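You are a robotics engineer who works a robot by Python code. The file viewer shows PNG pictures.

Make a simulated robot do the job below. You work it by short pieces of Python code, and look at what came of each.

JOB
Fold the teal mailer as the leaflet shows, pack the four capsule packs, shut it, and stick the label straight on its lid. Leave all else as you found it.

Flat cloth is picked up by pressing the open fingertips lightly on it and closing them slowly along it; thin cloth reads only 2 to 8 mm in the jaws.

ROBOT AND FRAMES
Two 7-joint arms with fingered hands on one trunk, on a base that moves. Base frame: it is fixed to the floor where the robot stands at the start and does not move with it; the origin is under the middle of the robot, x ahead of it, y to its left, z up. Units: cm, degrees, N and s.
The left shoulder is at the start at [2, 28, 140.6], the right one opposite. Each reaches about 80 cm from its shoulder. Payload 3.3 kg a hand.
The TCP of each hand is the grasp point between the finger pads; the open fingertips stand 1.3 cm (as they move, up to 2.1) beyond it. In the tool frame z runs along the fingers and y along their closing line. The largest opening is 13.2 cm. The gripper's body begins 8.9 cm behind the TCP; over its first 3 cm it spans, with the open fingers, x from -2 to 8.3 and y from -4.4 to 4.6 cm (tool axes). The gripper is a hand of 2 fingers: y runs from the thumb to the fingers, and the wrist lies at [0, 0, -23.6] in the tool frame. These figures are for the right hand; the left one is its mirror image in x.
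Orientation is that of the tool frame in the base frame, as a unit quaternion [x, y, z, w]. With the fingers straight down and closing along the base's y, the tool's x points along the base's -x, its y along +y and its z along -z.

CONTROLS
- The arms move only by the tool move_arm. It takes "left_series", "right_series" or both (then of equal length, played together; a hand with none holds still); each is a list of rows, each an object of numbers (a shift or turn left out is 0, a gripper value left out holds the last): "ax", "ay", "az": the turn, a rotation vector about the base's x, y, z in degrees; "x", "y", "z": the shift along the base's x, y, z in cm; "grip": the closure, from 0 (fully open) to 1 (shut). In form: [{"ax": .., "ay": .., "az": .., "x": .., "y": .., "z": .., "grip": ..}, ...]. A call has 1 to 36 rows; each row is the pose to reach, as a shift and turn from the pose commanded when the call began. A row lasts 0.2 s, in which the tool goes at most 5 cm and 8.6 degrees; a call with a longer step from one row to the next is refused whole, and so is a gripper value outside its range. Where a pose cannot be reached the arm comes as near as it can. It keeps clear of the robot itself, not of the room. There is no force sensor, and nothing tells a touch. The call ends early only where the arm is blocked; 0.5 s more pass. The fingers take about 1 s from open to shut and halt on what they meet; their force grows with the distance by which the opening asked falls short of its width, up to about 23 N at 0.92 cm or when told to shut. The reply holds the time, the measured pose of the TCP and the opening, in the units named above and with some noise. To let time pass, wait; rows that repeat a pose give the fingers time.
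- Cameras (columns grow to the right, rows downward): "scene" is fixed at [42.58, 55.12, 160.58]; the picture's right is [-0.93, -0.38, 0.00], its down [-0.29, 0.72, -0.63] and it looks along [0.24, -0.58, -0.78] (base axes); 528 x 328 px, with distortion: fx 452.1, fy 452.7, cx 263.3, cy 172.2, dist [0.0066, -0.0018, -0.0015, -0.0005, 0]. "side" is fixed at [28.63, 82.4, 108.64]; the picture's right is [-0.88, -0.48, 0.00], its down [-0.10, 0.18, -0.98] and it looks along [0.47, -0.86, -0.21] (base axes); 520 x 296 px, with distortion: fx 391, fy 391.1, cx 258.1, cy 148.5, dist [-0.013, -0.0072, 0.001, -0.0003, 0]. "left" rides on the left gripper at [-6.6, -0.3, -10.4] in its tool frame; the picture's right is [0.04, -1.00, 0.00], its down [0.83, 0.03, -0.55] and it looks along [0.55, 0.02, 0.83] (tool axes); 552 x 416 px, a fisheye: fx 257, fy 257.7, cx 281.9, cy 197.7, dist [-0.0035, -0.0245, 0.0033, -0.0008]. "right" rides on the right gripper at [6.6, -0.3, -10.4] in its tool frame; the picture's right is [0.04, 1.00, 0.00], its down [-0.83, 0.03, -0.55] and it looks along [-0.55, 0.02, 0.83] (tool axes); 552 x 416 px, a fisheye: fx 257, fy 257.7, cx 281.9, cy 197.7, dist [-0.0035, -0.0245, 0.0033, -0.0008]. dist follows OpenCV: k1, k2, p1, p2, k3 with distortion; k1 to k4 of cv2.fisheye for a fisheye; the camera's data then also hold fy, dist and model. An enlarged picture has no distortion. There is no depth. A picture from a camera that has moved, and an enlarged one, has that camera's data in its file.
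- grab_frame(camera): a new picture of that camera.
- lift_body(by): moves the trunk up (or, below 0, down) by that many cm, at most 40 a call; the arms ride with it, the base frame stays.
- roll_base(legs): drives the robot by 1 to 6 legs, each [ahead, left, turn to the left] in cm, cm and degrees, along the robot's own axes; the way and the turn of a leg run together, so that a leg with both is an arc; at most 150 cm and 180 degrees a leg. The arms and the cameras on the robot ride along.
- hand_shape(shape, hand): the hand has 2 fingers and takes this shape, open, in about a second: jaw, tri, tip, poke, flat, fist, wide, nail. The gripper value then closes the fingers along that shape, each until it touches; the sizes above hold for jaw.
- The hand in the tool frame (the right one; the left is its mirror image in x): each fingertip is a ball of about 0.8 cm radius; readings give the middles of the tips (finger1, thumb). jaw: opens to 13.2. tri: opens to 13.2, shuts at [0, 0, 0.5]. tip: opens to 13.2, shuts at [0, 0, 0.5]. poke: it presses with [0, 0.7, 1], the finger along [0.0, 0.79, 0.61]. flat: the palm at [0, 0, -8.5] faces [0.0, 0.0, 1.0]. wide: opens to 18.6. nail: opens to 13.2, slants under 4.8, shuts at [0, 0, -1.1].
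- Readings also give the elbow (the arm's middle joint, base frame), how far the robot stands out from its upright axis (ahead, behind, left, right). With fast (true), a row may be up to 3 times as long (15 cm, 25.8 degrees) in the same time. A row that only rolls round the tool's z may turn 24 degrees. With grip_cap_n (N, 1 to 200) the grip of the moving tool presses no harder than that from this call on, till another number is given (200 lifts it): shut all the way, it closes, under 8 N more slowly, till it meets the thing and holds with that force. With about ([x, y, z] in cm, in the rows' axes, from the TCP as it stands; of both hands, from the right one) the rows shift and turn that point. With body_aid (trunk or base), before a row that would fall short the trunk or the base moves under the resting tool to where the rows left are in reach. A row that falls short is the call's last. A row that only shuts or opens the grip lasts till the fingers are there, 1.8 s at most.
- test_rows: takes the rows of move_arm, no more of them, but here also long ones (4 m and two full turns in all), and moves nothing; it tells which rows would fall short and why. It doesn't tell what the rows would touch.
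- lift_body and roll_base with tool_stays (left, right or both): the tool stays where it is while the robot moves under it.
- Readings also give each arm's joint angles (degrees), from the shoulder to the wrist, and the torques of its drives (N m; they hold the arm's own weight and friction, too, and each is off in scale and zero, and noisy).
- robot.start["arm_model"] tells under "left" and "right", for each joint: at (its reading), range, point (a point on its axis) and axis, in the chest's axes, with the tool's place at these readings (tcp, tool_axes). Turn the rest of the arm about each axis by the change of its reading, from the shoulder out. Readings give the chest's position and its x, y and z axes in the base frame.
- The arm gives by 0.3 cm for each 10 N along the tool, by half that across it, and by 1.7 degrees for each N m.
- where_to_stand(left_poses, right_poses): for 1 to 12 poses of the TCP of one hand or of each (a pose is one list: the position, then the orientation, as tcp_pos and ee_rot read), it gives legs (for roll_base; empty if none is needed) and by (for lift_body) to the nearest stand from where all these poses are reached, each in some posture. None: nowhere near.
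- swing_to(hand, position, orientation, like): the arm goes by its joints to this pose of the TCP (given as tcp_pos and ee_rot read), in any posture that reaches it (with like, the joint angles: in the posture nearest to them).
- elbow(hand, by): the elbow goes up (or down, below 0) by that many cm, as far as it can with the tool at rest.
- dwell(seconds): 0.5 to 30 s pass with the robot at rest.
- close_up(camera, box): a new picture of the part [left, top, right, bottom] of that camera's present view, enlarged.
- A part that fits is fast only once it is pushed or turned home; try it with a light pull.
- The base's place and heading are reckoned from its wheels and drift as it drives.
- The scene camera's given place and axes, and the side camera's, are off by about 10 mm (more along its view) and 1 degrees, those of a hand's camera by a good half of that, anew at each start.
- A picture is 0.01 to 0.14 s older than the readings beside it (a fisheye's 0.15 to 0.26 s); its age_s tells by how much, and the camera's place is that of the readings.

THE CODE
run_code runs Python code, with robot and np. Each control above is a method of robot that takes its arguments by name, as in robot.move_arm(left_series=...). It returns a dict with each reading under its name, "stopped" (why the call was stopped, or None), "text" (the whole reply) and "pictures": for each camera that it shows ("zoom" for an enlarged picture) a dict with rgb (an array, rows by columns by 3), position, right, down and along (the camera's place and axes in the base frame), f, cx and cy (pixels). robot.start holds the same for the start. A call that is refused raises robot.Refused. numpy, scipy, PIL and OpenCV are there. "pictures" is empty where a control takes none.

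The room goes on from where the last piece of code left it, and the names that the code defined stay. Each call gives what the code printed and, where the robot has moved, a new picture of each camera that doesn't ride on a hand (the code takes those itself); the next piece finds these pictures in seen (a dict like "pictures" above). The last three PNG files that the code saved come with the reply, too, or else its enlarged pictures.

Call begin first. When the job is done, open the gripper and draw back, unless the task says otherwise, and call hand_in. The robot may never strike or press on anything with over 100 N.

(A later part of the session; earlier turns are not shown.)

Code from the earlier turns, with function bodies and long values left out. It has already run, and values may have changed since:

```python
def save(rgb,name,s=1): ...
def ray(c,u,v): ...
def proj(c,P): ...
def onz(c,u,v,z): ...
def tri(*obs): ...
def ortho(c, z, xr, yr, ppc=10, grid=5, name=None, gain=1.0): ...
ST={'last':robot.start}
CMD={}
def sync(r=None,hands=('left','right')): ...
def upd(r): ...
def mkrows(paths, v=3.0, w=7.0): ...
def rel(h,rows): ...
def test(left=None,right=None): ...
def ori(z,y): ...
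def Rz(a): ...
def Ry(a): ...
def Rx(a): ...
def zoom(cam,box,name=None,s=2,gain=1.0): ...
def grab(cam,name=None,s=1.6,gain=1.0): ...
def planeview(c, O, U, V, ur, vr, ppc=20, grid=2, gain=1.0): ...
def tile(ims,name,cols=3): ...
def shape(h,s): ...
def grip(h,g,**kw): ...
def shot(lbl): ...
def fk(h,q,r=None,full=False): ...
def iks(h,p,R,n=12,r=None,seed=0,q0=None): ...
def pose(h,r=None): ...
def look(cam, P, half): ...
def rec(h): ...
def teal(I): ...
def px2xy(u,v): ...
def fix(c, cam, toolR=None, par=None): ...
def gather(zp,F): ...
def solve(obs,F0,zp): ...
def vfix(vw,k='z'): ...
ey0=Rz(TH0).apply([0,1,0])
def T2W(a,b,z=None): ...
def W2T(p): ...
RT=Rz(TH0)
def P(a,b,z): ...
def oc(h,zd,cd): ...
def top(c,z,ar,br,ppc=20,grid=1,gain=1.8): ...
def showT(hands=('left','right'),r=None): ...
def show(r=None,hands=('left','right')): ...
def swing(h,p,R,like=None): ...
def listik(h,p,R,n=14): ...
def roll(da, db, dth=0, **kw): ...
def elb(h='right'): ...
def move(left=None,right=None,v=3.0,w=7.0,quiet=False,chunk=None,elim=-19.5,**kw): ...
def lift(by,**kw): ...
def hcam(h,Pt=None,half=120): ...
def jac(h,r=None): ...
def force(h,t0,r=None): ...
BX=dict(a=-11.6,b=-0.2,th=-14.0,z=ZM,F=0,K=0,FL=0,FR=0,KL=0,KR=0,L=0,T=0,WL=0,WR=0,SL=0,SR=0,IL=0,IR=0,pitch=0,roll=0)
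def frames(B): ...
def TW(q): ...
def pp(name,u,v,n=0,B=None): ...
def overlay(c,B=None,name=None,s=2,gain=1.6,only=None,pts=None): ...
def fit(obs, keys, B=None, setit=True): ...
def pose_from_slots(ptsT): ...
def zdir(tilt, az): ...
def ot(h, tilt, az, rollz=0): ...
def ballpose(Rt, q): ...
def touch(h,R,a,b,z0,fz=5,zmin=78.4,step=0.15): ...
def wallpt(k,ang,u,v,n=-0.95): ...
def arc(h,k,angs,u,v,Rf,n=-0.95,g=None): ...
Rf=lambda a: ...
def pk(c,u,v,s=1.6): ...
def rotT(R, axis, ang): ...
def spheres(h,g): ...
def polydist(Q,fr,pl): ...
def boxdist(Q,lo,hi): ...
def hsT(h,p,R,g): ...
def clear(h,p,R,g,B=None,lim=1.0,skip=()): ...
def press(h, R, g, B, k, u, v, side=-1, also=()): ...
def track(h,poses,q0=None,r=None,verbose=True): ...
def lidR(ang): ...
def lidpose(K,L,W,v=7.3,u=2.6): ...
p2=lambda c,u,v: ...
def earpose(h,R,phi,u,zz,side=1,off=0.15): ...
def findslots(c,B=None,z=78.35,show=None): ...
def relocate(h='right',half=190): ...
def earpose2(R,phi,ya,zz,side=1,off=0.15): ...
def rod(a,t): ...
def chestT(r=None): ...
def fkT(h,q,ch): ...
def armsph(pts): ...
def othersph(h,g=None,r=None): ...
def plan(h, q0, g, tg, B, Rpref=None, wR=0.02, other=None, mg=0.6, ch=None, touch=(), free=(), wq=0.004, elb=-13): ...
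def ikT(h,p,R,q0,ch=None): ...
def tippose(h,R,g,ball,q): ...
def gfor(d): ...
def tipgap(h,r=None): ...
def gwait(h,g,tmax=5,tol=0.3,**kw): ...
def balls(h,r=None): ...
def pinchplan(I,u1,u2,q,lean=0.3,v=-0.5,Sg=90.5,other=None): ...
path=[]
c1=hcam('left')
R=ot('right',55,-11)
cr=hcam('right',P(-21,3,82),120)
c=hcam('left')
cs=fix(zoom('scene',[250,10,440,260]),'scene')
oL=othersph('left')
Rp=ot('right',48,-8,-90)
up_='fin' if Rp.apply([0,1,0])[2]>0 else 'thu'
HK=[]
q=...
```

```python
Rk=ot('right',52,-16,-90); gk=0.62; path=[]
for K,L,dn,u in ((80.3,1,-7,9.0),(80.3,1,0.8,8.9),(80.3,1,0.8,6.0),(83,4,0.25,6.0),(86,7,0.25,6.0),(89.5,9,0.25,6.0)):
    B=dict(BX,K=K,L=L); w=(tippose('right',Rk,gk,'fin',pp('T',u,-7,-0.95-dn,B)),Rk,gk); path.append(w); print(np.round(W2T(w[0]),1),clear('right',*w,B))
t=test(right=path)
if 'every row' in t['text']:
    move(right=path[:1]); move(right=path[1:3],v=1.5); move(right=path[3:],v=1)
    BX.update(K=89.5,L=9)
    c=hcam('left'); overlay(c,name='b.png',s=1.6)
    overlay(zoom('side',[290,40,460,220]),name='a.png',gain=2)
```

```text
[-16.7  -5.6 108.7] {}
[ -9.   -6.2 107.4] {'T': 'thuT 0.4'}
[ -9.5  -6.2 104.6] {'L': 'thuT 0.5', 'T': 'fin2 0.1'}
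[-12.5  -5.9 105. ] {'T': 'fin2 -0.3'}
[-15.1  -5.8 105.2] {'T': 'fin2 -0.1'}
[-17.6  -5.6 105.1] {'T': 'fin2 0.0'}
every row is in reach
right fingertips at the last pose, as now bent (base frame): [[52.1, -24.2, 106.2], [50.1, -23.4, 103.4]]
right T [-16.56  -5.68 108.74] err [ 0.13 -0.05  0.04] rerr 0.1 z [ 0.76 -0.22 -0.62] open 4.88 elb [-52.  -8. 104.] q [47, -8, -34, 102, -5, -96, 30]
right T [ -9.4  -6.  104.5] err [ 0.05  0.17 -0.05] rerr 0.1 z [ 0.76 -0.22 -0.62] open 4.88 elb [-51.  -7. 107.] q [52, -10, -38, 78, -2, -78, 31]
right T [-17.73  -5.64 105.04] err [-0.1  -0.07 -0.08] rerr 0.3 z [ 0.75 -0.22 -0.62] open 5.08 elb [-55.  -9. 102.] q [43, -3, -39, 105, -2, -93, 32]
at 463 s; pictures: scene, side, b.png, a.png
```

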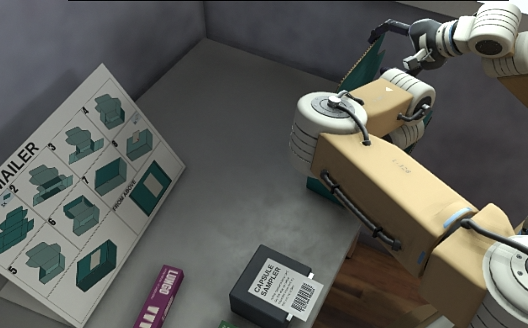

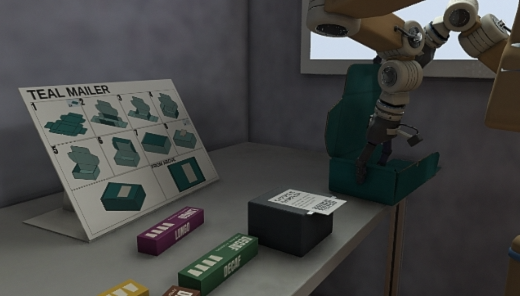

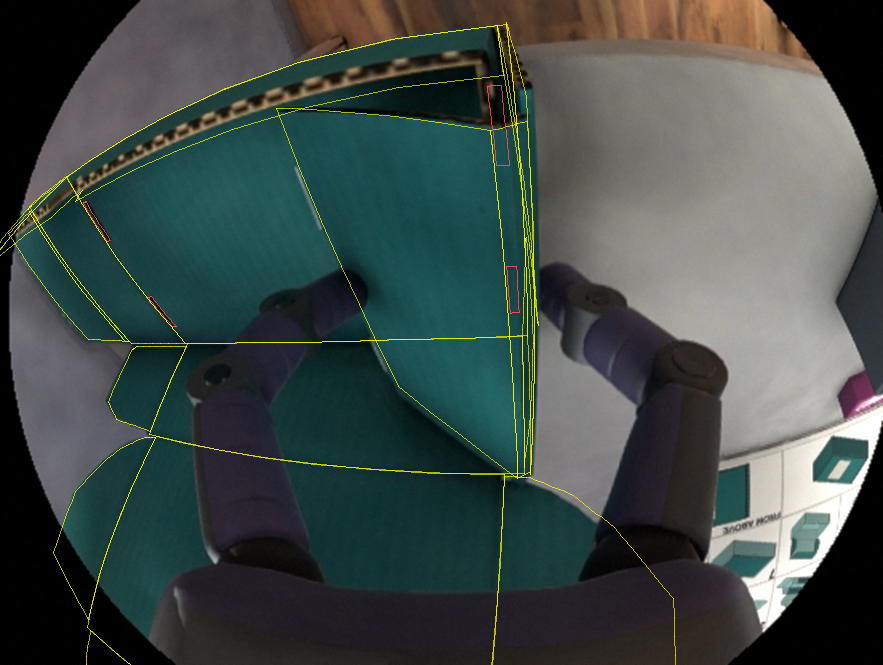

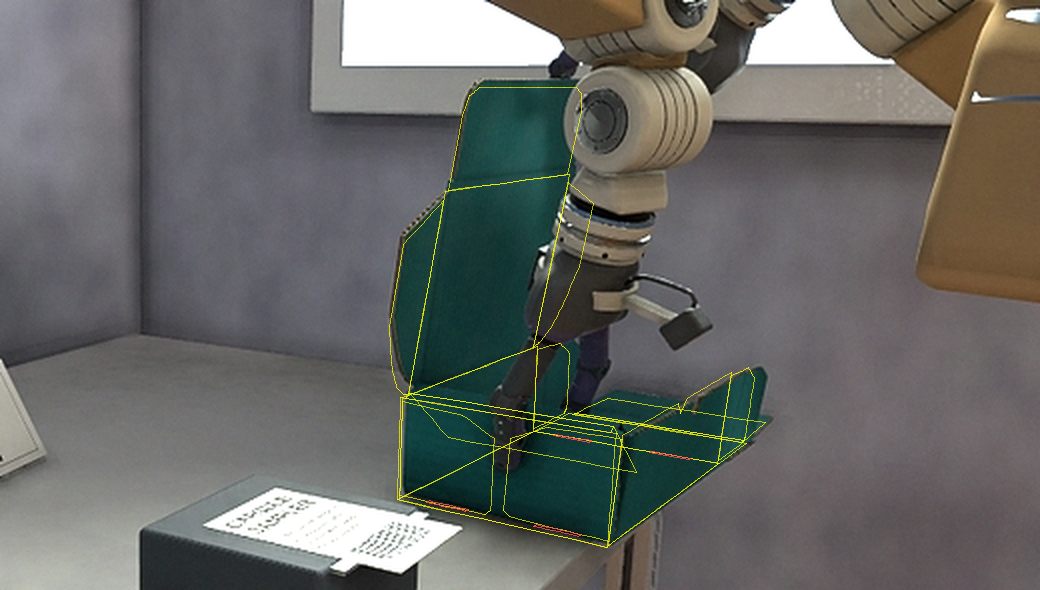

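```python
BX.update(a=-21.0,F=86); oR=othersph('right'); q=ST['last']['left_joint angles']; PS=[]
for I,u1,u2 in ((134,6.0,4.4),(142,6.0,4.0),(150,5.9,3.6),(158,5.8,3.2),(166,5.7,2.9),(173,5.6,2.7),(180,5.5,2.6)):
    s=pinchplan(I,u1,u2,q,lean=0.3,other=oR); q=s['q']; PS.append(s)
def pstep(s,tmax=3):
    g=s['wp'][2]; move(left=[(s['wp'][0],s['wp'][1],g)],v=0.4,w=3,quiet=True); gwait('left',g,tmax=tmax,tol=0.35)
    print('   ',balls('left').ravel()); return tipgap('left')-np.interp(g,[0,0.5,0.75,1],[14.85,8.15,4.9,1.55])
for s in PS[:4]:
    if pstep(s)>0.5: print('stalled'); break
c=hcam('left'); overlay(c,dict(BX,IL=158),name='b.png',s=1.6)
```

```text
134 g 0.62 T [-20.9  11.3  83.2] tilt 21 az -9 cam [-0.9  0.1 -0.4] q [97, -8, -128, 87, -61, -11, 122] elb [-25.  27. 124.] e 0.01 c 0.17 {'FL': 'thuT -0.2', 'KL': 'thuT 0.4', 'SL': 'thuT 0.0', 'IL': 'finT -0.0'}
142 g 0.66 T [-20.9  11.6  82.6] tilt 24 az -3 cam [-0.9  0.1 -0.4] q [93, -10, -124, 84, -69, -15, 121] elb [-26.  27. 122.] e 0.01 c 0.20 {'FL': 'thuT -0.2', 'KL': 'thuT 0.4', 'SL': 'thuT 0.0', 'IL': 'finT -0.0'}
150 g 0.72 T [-20.9  11.9  82.1] tilt 24 az 1 cam [-0.9  0.1 -0.4] q [91, -11, -124, 82, -70, -15, 120] elb [-26.  26. 121.] e 0.02 c 0.22 {'FL': 'thuT -0.2', 'KL': 'thuT 0.4', 'SL': 'thuT 0.0', 'IL': 'finT -0.0'}
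158 g 0.77 T [-20.9  12.2  81.7] tilt 24 az 2 cam [-0.9  0.1 -0.4] q [91, -11, -124, 81, -70, -15, 119] elb [-26.  27. 121.] e 0.01 c 0.21 {'FL': 'thuT -0.2', 'KL': 'thuT 0.4', 'SL': 'thuT 0.0', 'IL': 'finT -0.0'}
166 g 0.82 T [-20.8  12.6  81.4] tilt 24 az 4 cam [-0.9  0.1 -0.4] q [90, -10, -124, 81, -70, -15, 119] elb [-26.  27. 121.] e 0.01 c 0.20 {'FL': 'thuT -0.2', 'KL': 'thuT 0.4', 'SL': 'thuT 0.0', 'IL': 'finT -0.0'}
173 g 0.86 T [-20.8  13.   81.2] tilt 23 az 5 cam [-0.9  0.1 -0.4] q [90, -10, -125, 81, -69, -14, 118] elb [-26.  27. 121.] e 0.01 c 0.19 {'FL': 'thuT -0.2', 'KL': 'thuT 0.4', 'SL': 'thuT 0.0', 'IL': 'finT -0.0'}
180 g 0.91 T [-20.8  13.3  81.1] tilt 22 az 7 cam [-0.9  0.1 -0.4] q [91, -10, -125, 81, -69, -13, 118] elb [-26.  27. 121.] e 0.01 c 0.19 {'FL': 'thuT -0.2', 'KL': 'thuT 0.4', 'SL': 'thuT 0.0', 'IL': 'finT -0.0'}
   g 0.62 gap 6.66 want 6.53 after 0.0 s [[-0.02, 3.31, 0.5], [0.05, -3.35, 0.57]]
    [-21.03   7.98  82.82 -20.44  14.6   82.56]
   g 0.66 gap 5.36 want 6.01 after 3.0 s [[-0.01, 2.68, 0.55], [-0.03, -2.68, 0.42]]
    [-20.83   8.89  82.09 -20.5   14.24  82.29]
   g 0.72 gap 5.49 want 5.35 after 0.0 s [[0.02, 2.67, 0.48], [0.04, -2.82, 0.54]]
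    [-20.9    9.35  81.59 -20.45  14.82  81.76]
   g 0.77 gap 4.27 want 4.67 after 3.0 s [[0.02, 2.19, 0.53], [-0.02, -2.08, 0.48]]
    [-20.63  10.08  81.07 -20.37  14.34  81.3 ]
at 477 s; pictures: scene, side, b.png
```

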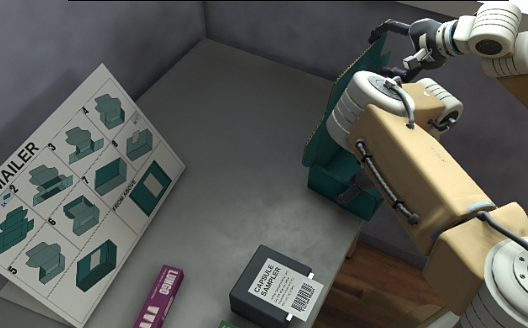

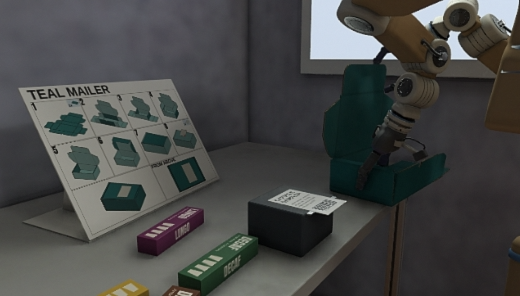

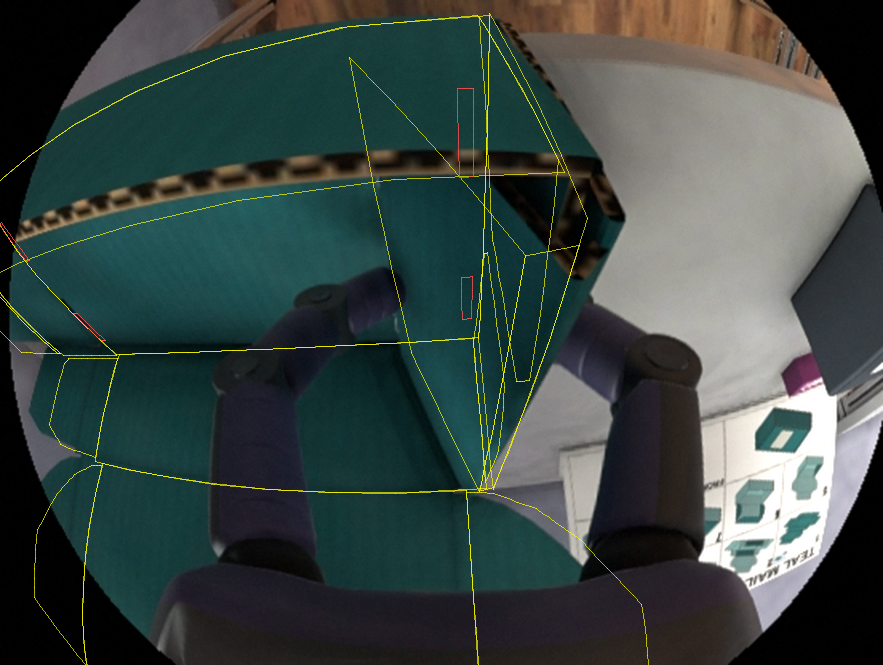

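```python
for s in PS[4:]: s['wp']=(s['wp'][0]-0.15*ey0,s['wp'][1],s['wp'][2])
for s in PS[4:]:
    if pstep(s,tmax=2)>0.5: print('stalled'); break
show(hands=['left'])
c=hcam('left'); overlay(c,dict(BX,IL=180),name='b.png',s=1.6)
overlay(hcam('right',P(-21,12,81),60),dict(BX,IL=180),name='a.png')
zoom('side',[310,130,430,220],'c.png',2,2.4)
```

```text
g 0.82 gap 3.88 want 3.98 after 0.0 s [[-0.09, 2.0, 0.56], [-0.03, -1.88, 0.54]]
    [-20.73  10.49  80.65 -20.39  14.35  80.93]
   g 0.86 gap 3.47 want 3.37 after 0.0 s [[0.01, 1.86, 0.55], [0.04, -1.61, 0.44]]
    [-20.59  10.98  80.54 -20.34  14.43  80.89]
   g 0.91 gap 2.83 want 2.75 after 0.0 s [[-0.06, 1.42, 0.47], [0.05, -1.41, 0.39]]
    [-20.47  11.8   80.6  -20.18  14.6   80.94]
left T [-20.48  13.19  81.17] err [0.29 0.04 0.07] rerr 0.2 z [ 0.38  0.04 -0.92] open 1.21 elb [-25.  28. 119.] q [87, -7, -118, 81, -76, -18, 115]
at 484 s; pictures: scene, side, b.png, a.png, c.png
```

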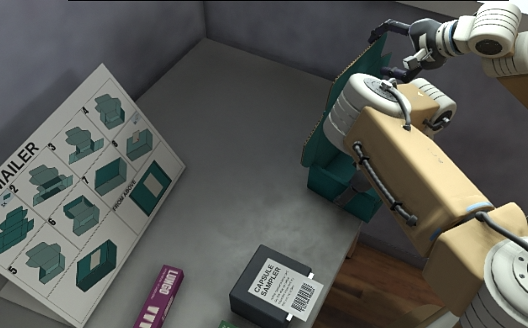

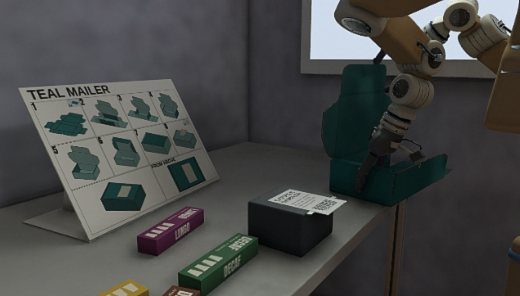

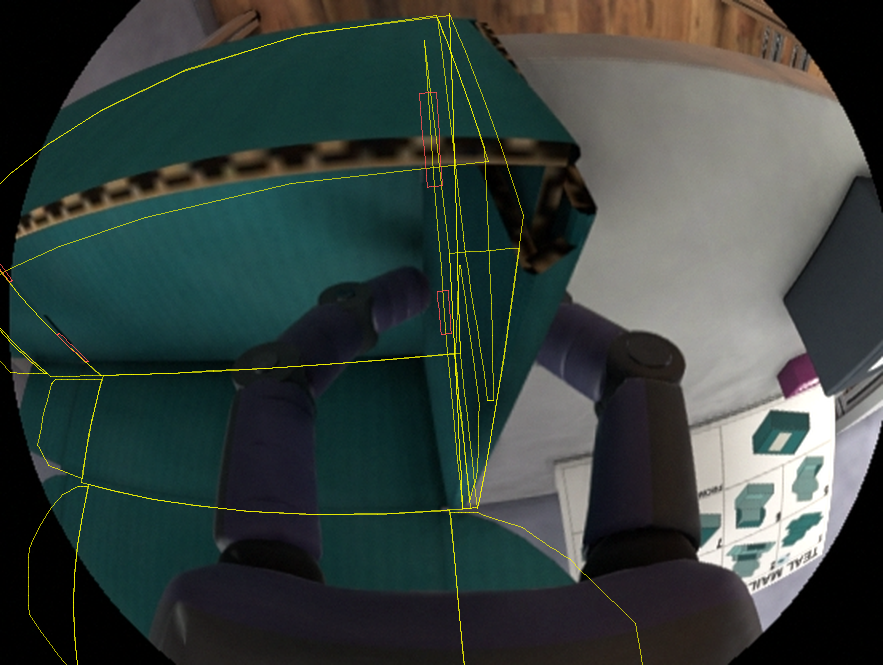

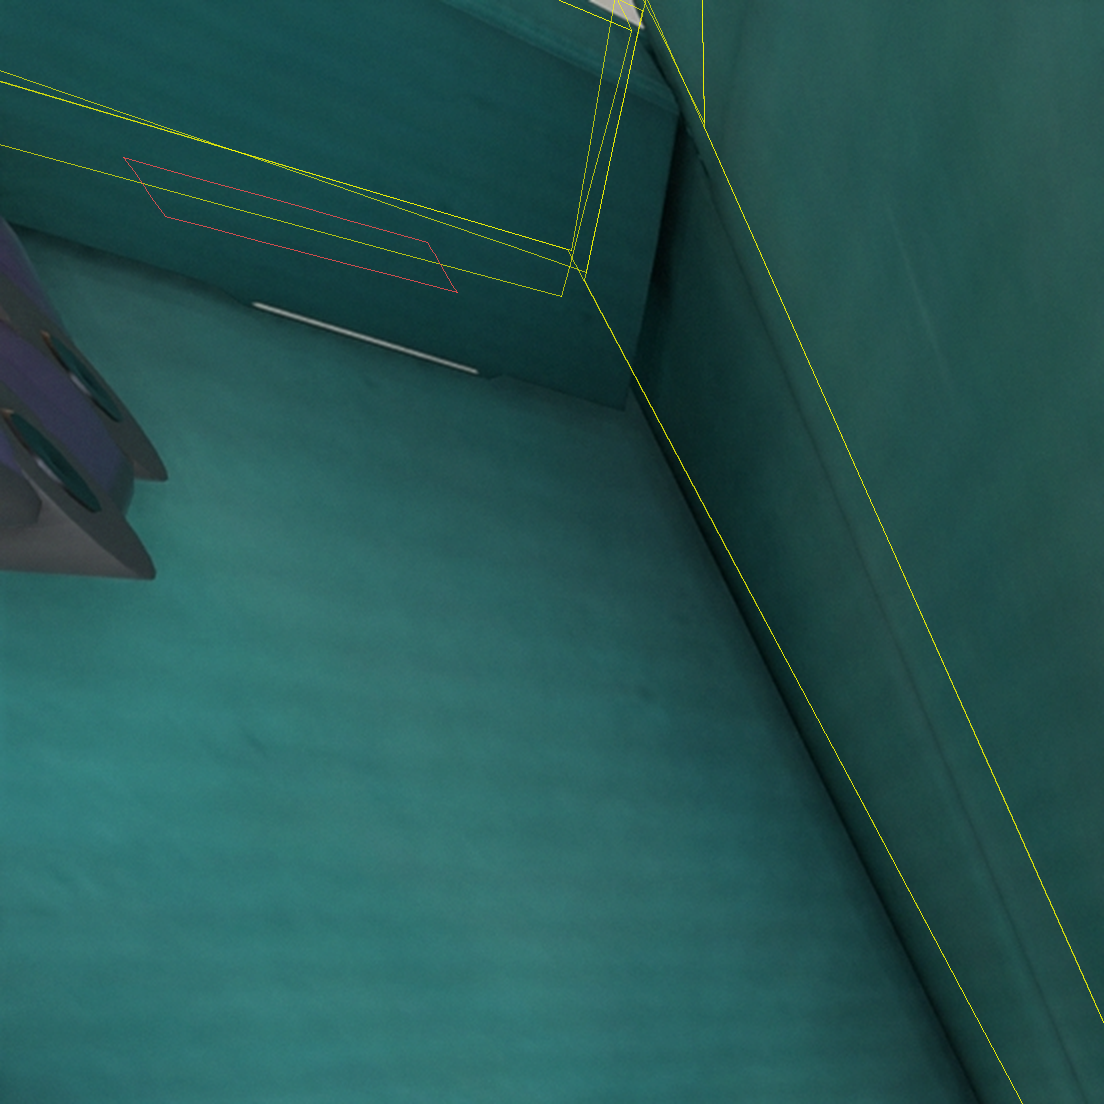

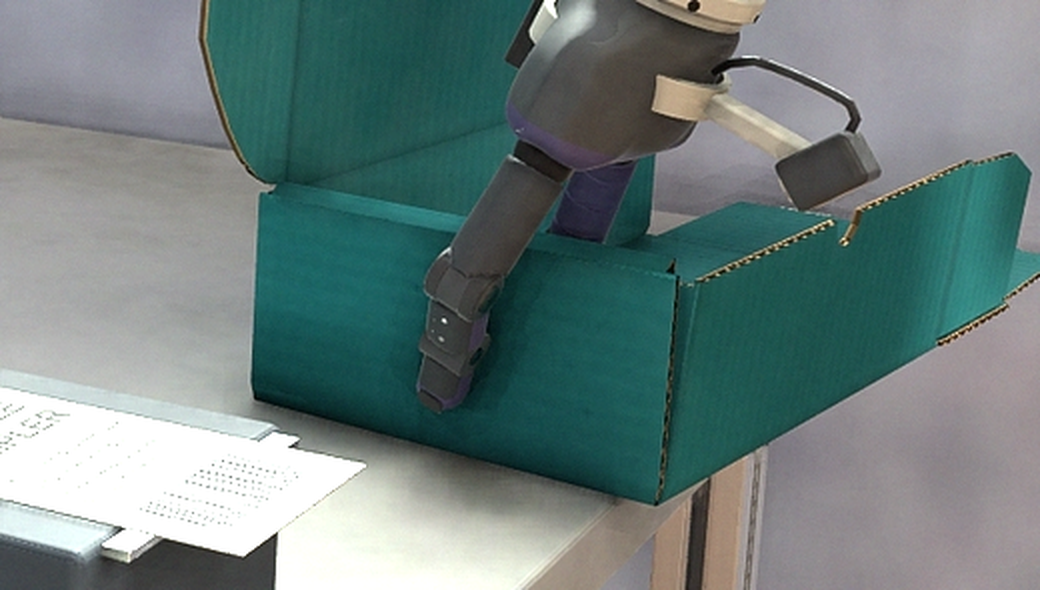

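```python
r=grip('left',1,grip_cap_n=18); r=upd(robot.dwell(seconds=1)); print(r['left_opening'],balls('left'))
c=hcam('left'); save(c['rgb']*1.0,'b.png',1.6)
z1=hcam('right',P(-19,12,80),45); save(np.clip(z1['rgb']*2.0,0,255),'a.png',1.6)
zoom('left',[280,50,400,200],'c.png',1.5,2.4)
```

```text
0.97 [[-20.45  12.2   80.75]
 [-20.4   14.21  80.96]]
at 486 s; pictures: scene, side, b.png, a.png, c.png
```

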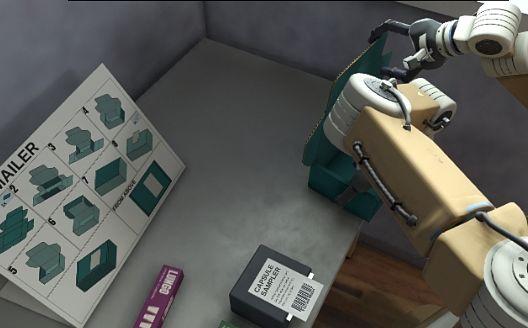

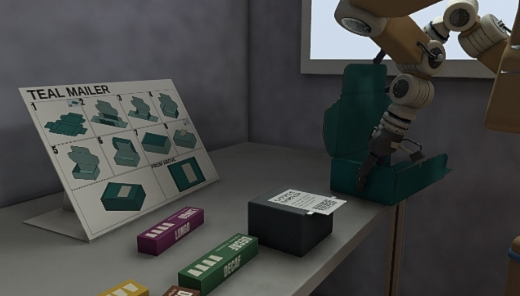

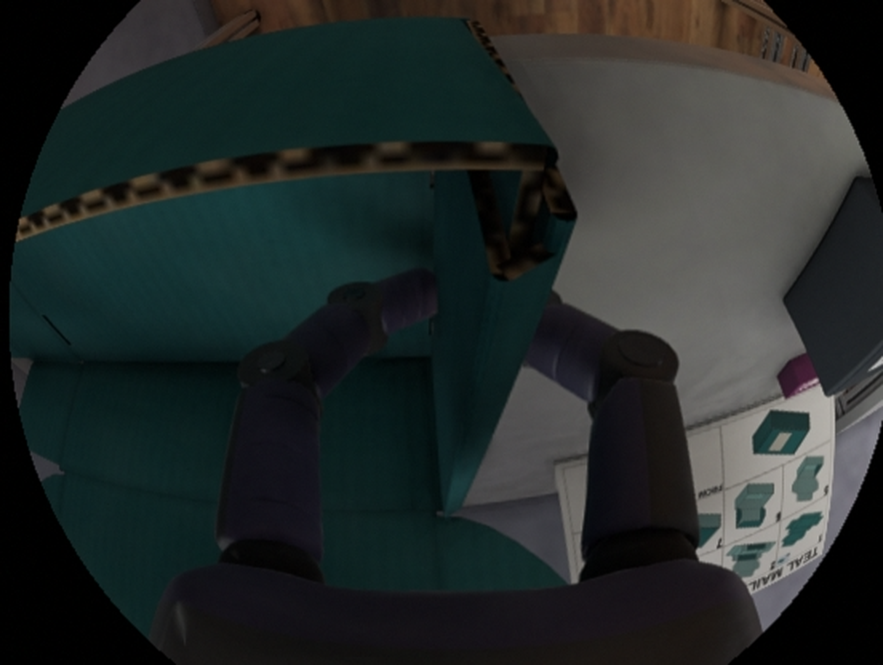

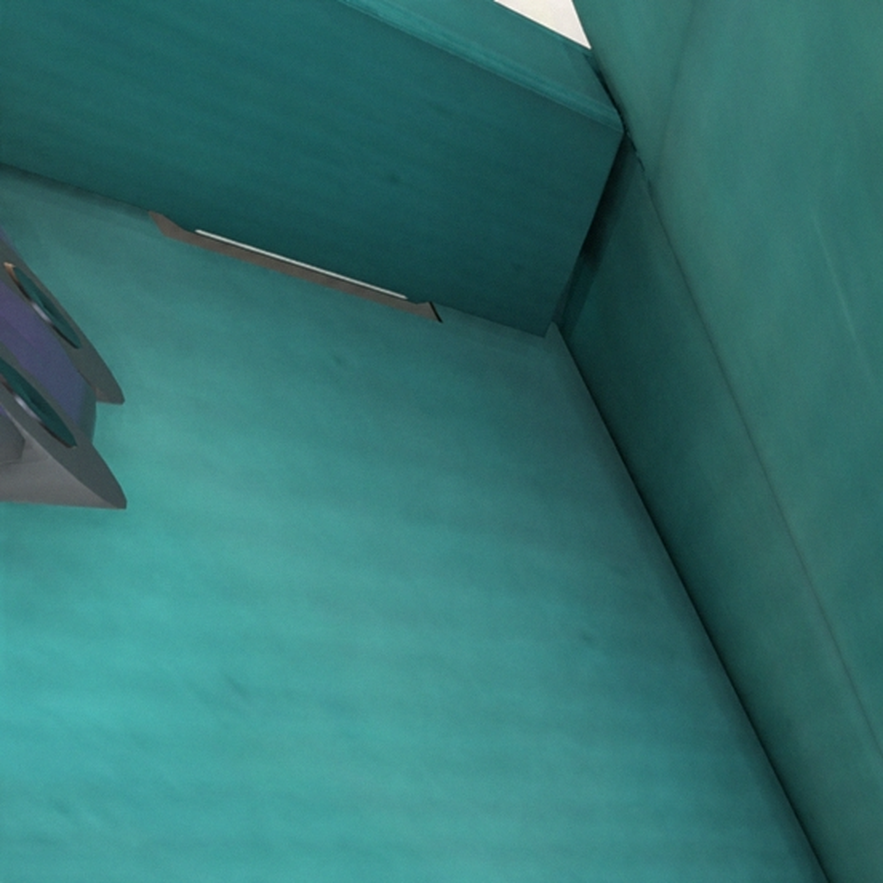

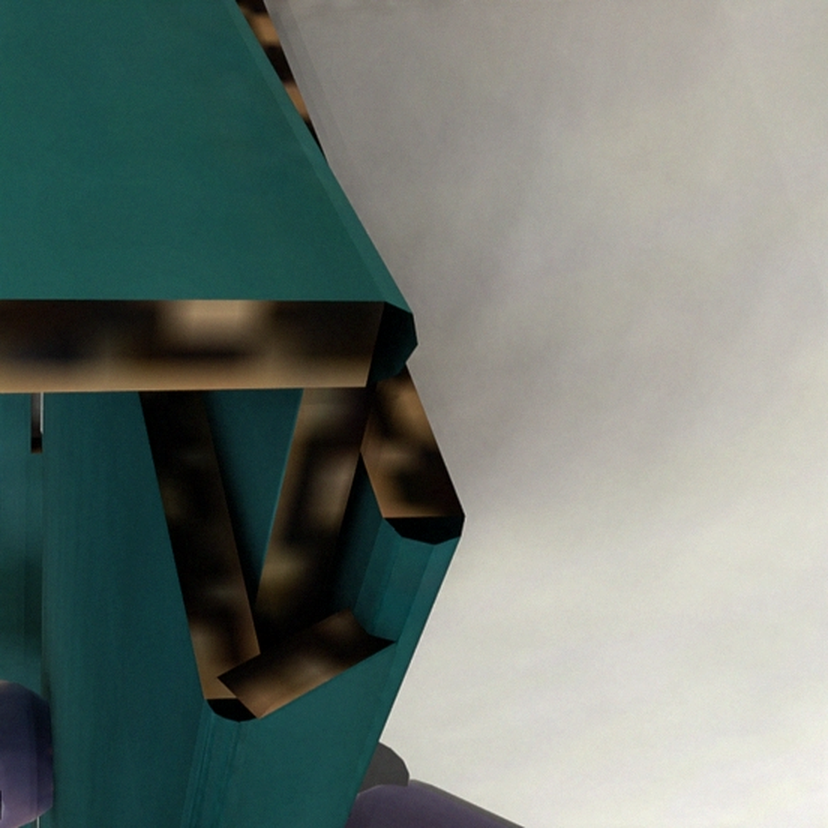

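```python
tL=np.array(ST['last']['left_joint torques']); p0=CMD['left'][0].copy()
for dz in (0.15,0.3,0.45,0.6,0.8):
    move(left=[(p0-[0,0,dz],None)],quiet=True); f=force('left',tL); print(dz,f,balls('left').ravel(),ST['last']['left_opening'])
    if -f[2]>14: break
z1=hcam('right',P(-19,12,80),45); save(np.clip(z1['rgb']*2.0,0,255),'a.png',1.6)
zoom('left',[260,50,400,220],'c.png',1.5,2.4)
zoom('side',[310,130,430,220],'b.png',2,2.4)
```

```text
0.15 [-0.47  0.2   0.18] [-20.51  12.13  80.59 -20.46  14.14  80.8 ] 0.97
0.3 [ 0.75  0.24 -1.98] [-20.49  12.13  80.69 -20.44  14.14  80.9 ] 0.98
0.45 [ 0.27 -0.62 -5.21] [-20.49  12.13  80.68 -20.44  14.14  80.89] 0.96
0.6 [  0.24  -2.12 -10.26] [-20.6   12.14  80.61 -20.53  14.21  80.7 ] 1.07
0.8 [ -0.34  -0.98 -14.93] [-20.45  12.08  80.59 -20.37  14.16  80.68] 1.09
at 489 s; pictures: scene, side, a.png, c.png, b.png
```

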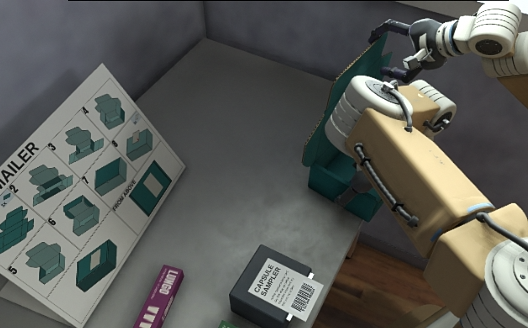

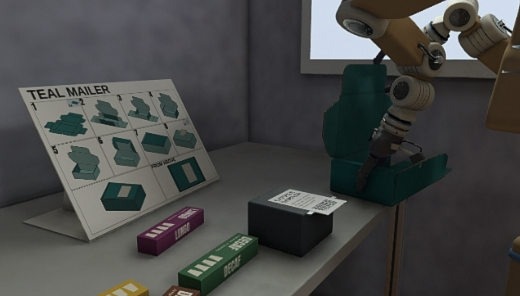

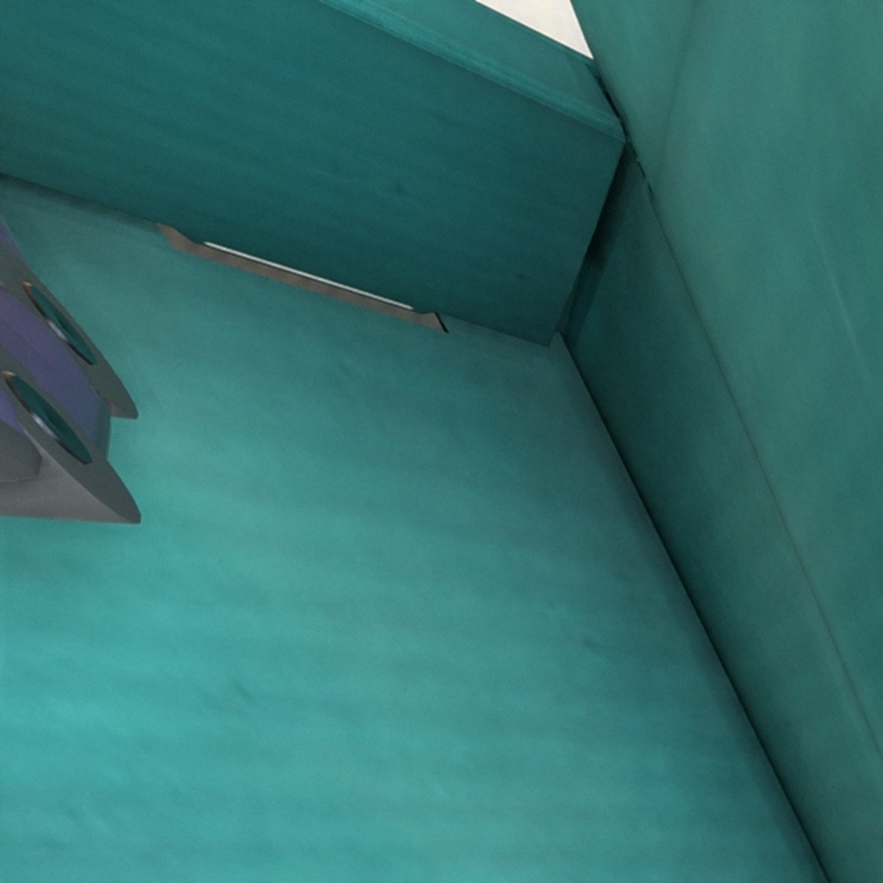

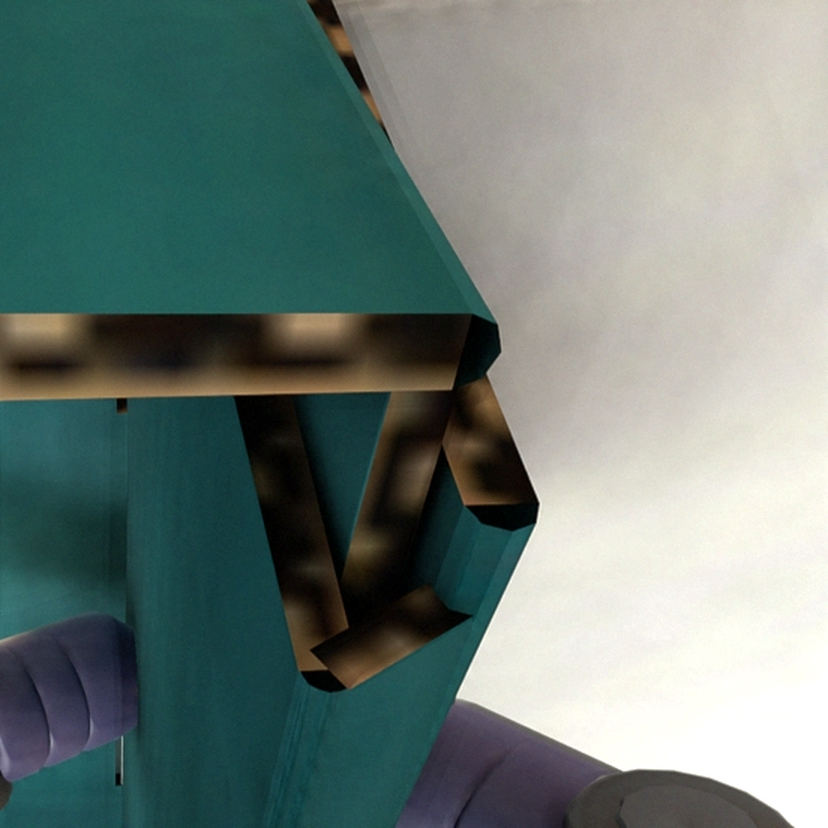

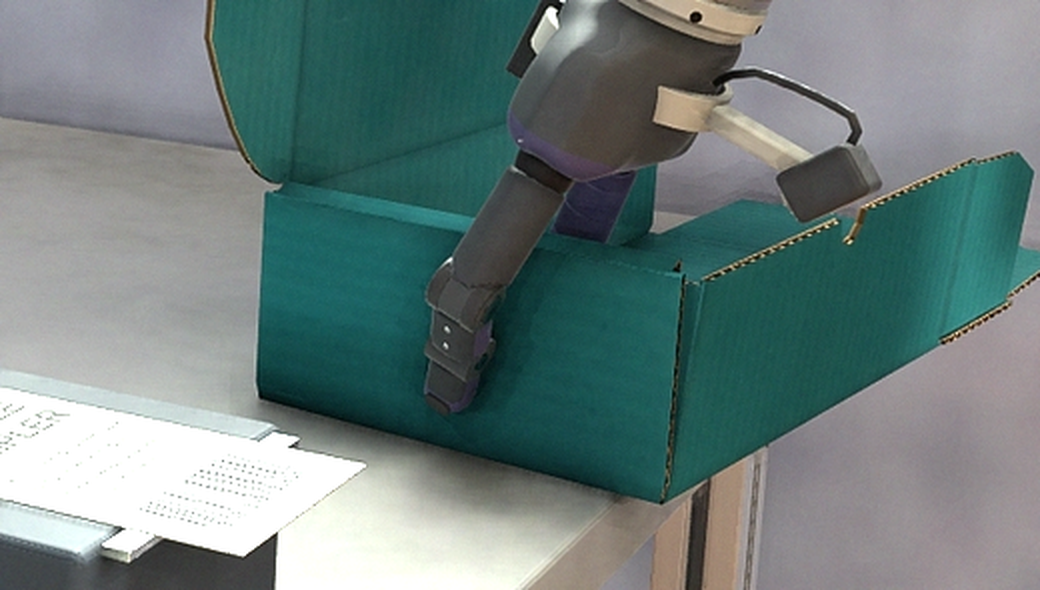

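```python
move(left=[(p0-[0,0,0.2],None)],quiet=True)
move(left=[(p0-[0,0,0.2]-0.3*ey0,None,0.86)],quiet=True); upd(robot.dwell(seconds=1)); print(ST['last']['left_opening'],balls('left'))
z1=hcam('right',P(-19,12,80),45); save(np.clip(z1['rgb']*2.0,0,255),'a.png',1.6)
zoom('left',[240,50,400,220],'c.png',1.5,2.4)
```

```text
1.83 [[-20.56  11.56  80.36]
 [-20.37  14.24  80.71]]
at 493 s; pictures: scene, side, a.png, c.png
```

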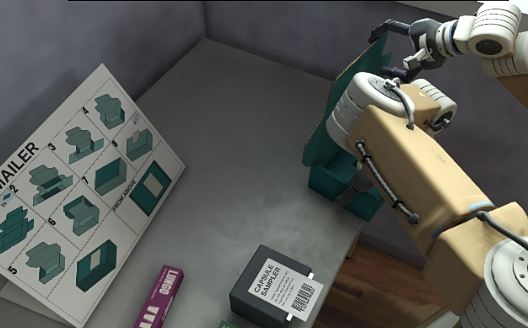

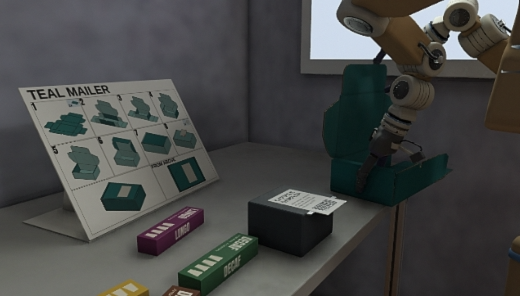

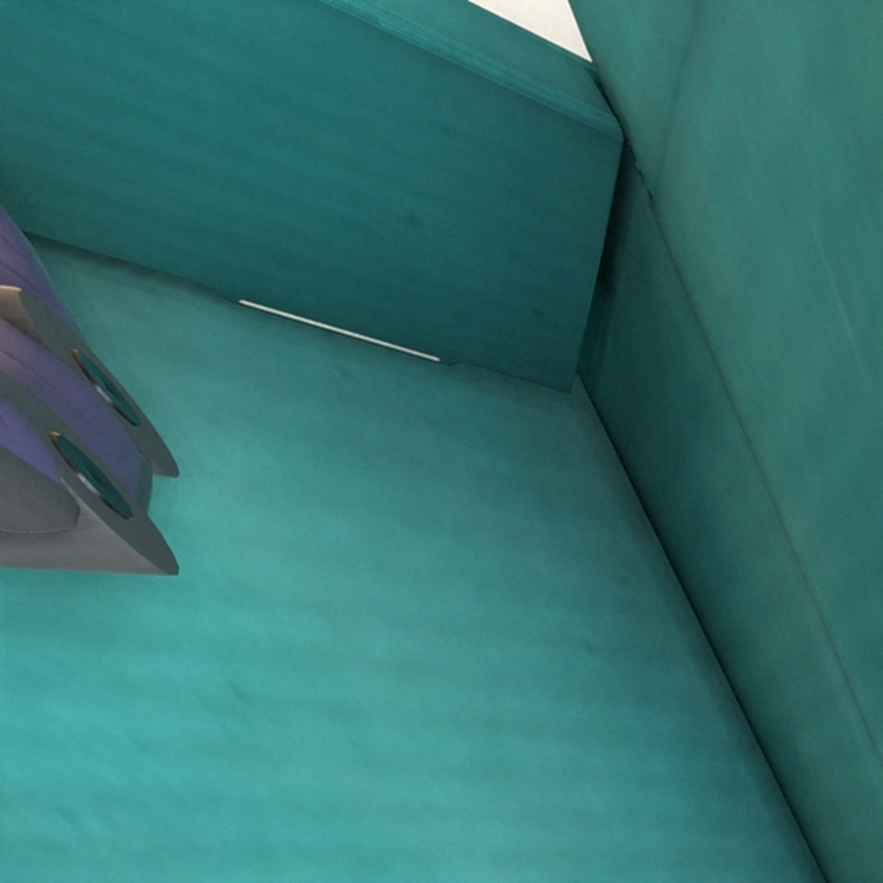

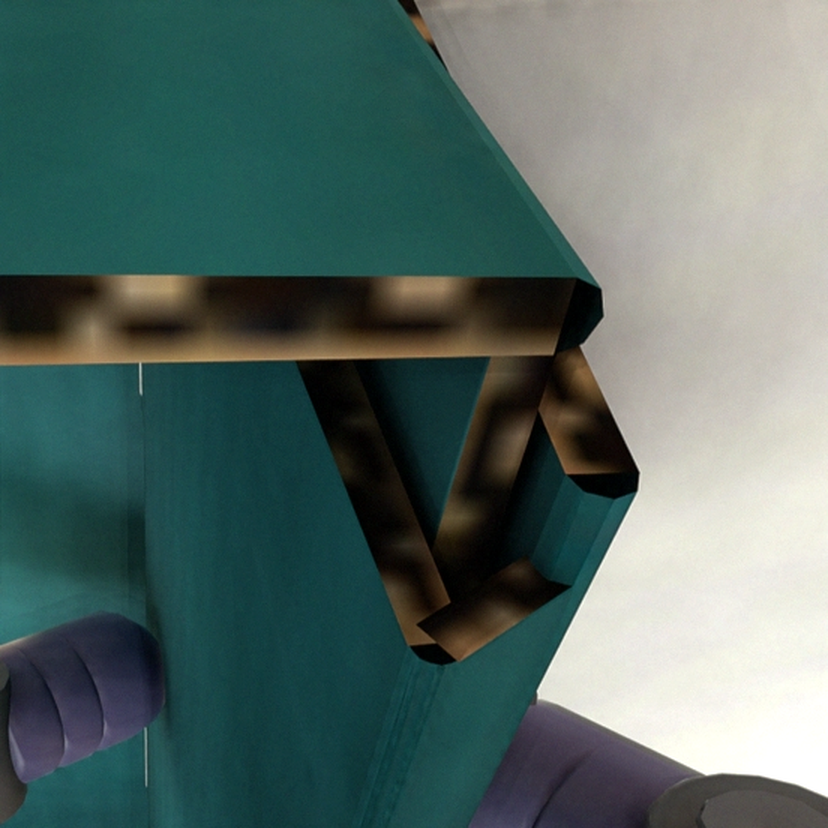

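```python
_frames=frames
def frames(B):
    f=_frames(B)
    for s in 'LR':
        if B.get('P'+s) is not None:
            oo,u,v,n=f['S'+s]
            def fold(o,u,v,n,ang):
                c,s_=np.cos(np.radians(ang)),np.sin(np.radians(ang)); return (o,c*u+s_*n,v,c*n-s_*u)
            f['P'+s]=fold(oo+7.9*u,u,v,n,B['P'+s]); oo,u,v,n=f['P'+s]; f['I'+s]=fold(oo+0.65*u,u,v,n,B['I'+s]-B['P'+s])
    return f
Rl=pose('left')[1]
cz=fix(zoom('left',[240,50,400,220]),'left',Rl); c=hcam('left')
BX.update(PL=65,IL=172,a=-21.3,th=-7)
p15=lambda c,u,v: pk(c,u,v,1.5)
fit([p15(cz,575,317)+('F',7.8,12.15,0),p15(cz,20,322)+('F',7.8,9.5,0)][:1]+[p15(cz,604,475)+('SL',7.9,-8,0),p15(cz,548,573)+('PL',0,-7.6,0),p15(cz,436,641)+('PL',0.65,-7.6,0)],['a','b','F','PL'],setit=False)
overlay(cz,name='a.png',s=1.5,gain=2.4); overlay(c,name='b.png',s=1.6,gain=2.2)
cr=hcam('right',P(-21,0,80),130); overlay(cr,name='c.png',gain=2)
```

```text
{'a': -21.8, 'b': 1.24, 'F': 86.02, 'PL': 60.86} res [0.07 0.02 0.08 0.04]
at 494 s; pictures: scene, side, a.png, b.png, c.png
```

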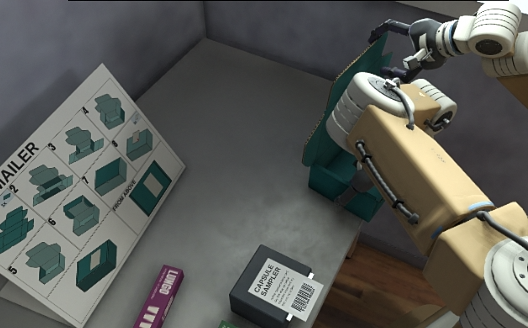

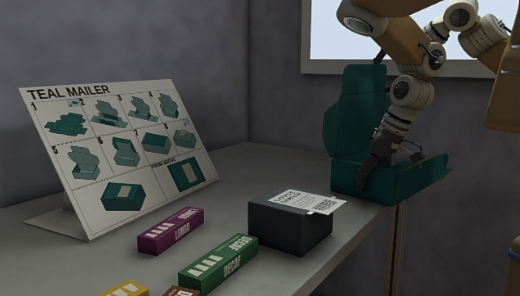

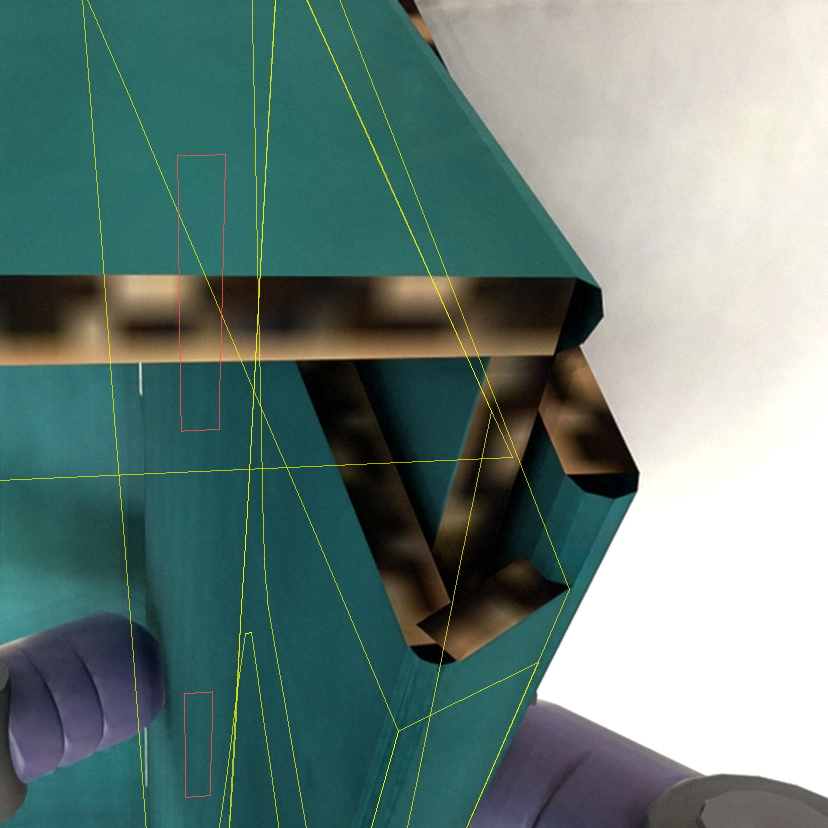

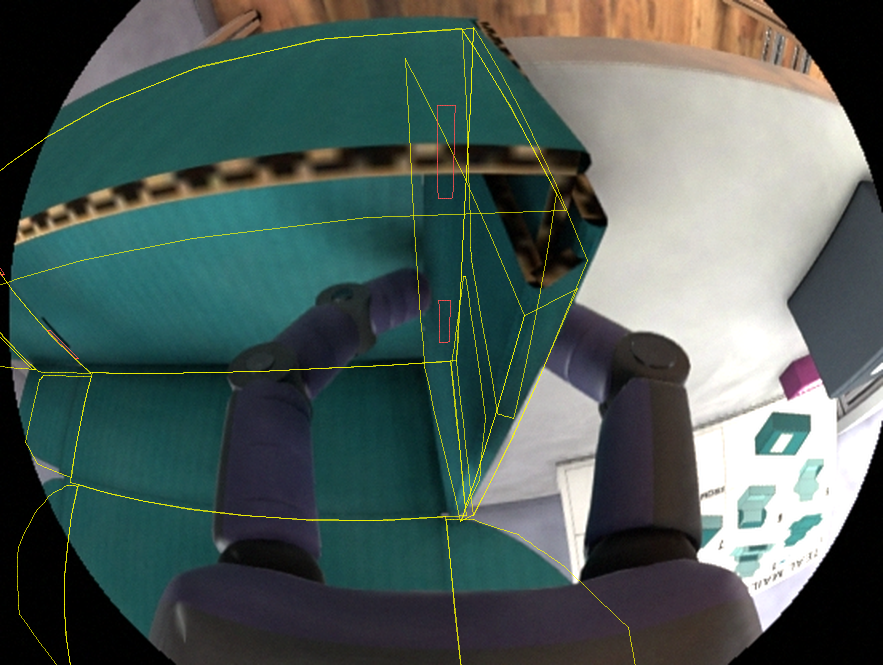

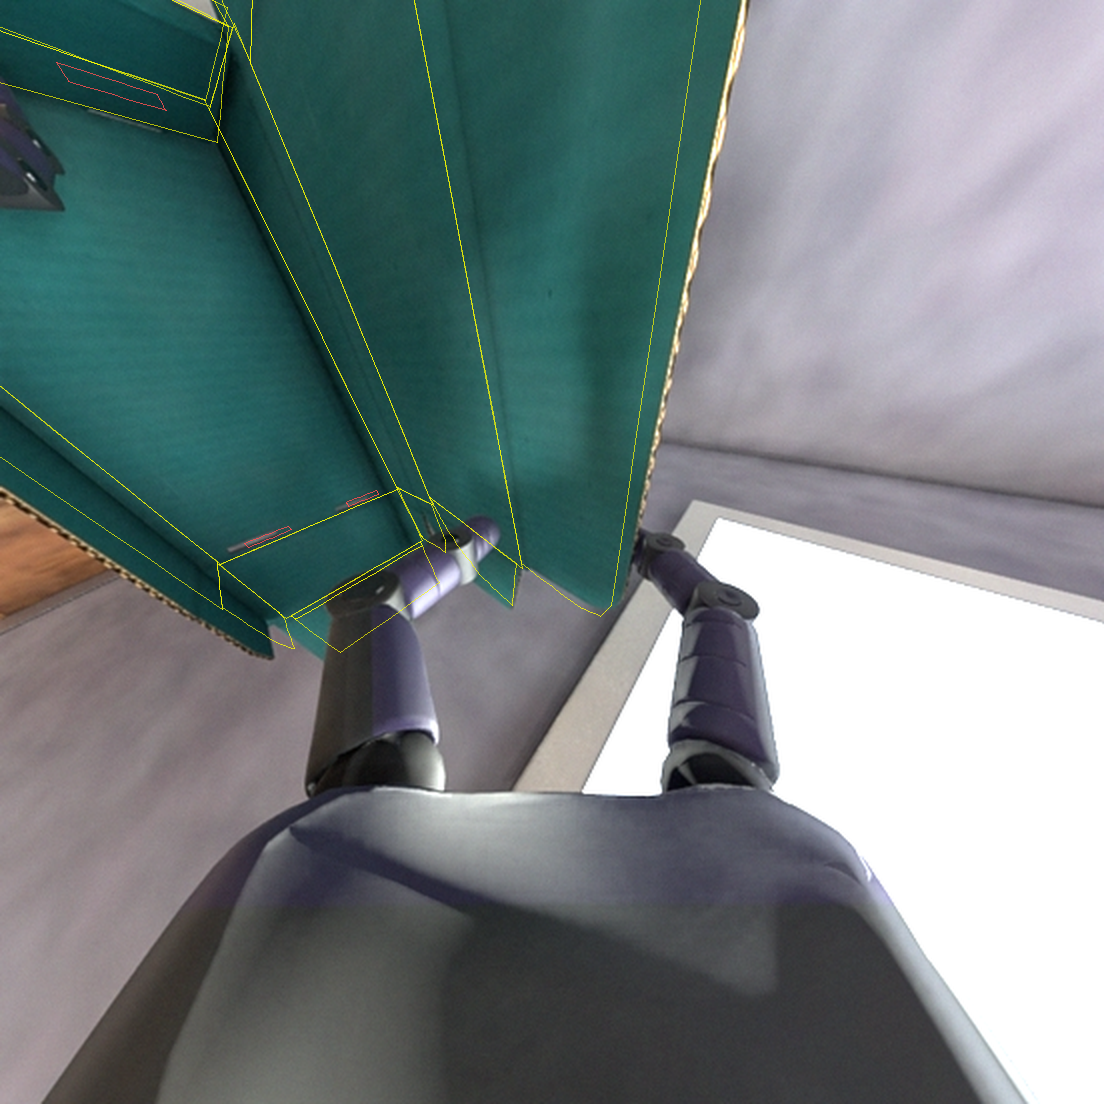

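```python
BX.update(a=-21.85,b=1.3,th=-7.5,F=86,K=88,L=7,PL=63,IL=176,SL=90)
def leanpose(lean,zt,v,g=0.9):
    A=Rz(BX['th']).apply([1,0,0]); Bv=Rz(BX['th']).apply([0,1,0]); zd=np.sin(np.radians(lean))*A+[0,0,-np.cos(np.radians(lean))]
    R=RT*ori(zd,-Bv); return (ballpose(R,pp('base',v,12.05,zt)),R)
print(balls('left').mean(0),pp('base',0.3,12.05,2.4))
for lean,zt,v in ((22,2.4,0.3),(30,2.8,1.0),(40,3.0,1.4),(40,2.0,1.4)):
    w=leanpose(lean,zt,v); print(lean,zt,clear('left',*w,0.92,lim=1.5))
test(left=[leanpose(30,2.8,1.0),leanpose(40,3.0,1.4),leanpose(40,1.5,1.4)])
```

```text
[-20.46  12.9   80.52] [-19.98  13.21  80.6 ]
22 2.4 {'base': 'finT 1.5', 'F': 'cam 1.2', 'FL': 'thuT 0.1', 'KL': 'thuT -0.1', 'SL': 'thuT -0.1', 'IL': 'finT -0.3'}
30 2.8 {'F': 'cam 0.6', 'FL': 'thu2 0.6', 'KL': 'thuT -0.2', 'SL': 'thuT -0.1', 'PL': 'cam 1.3', 'IL': 'finT -0.3'}
40 3.0 {'F': 'cam 0.7', 'FL': 'cam 0.7', 'KL': 'thuT -0.2', 'SL': 'thuT -0.1', 'PL': 'body 1.5', 'IL': 'finT -0.3'}
40 2.0 {'base': 'finT 1.1', 'F': 'cam 0.7', 'FL': 'thu2 0.7', 'KL': 'thuT -0.1', 'SL': 'thuT -0.1', 'PL': 'body 0.5', 'IL': 'finT -0.4', 'table': 'finT 1.4'}
every row is in reach
left fingertips at the last pose, as now bent (base frame): [[51.0, -6.3, 79.8], [51.6, -3.6, 79.9]]
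at 494 s; pictures: scene, side
```

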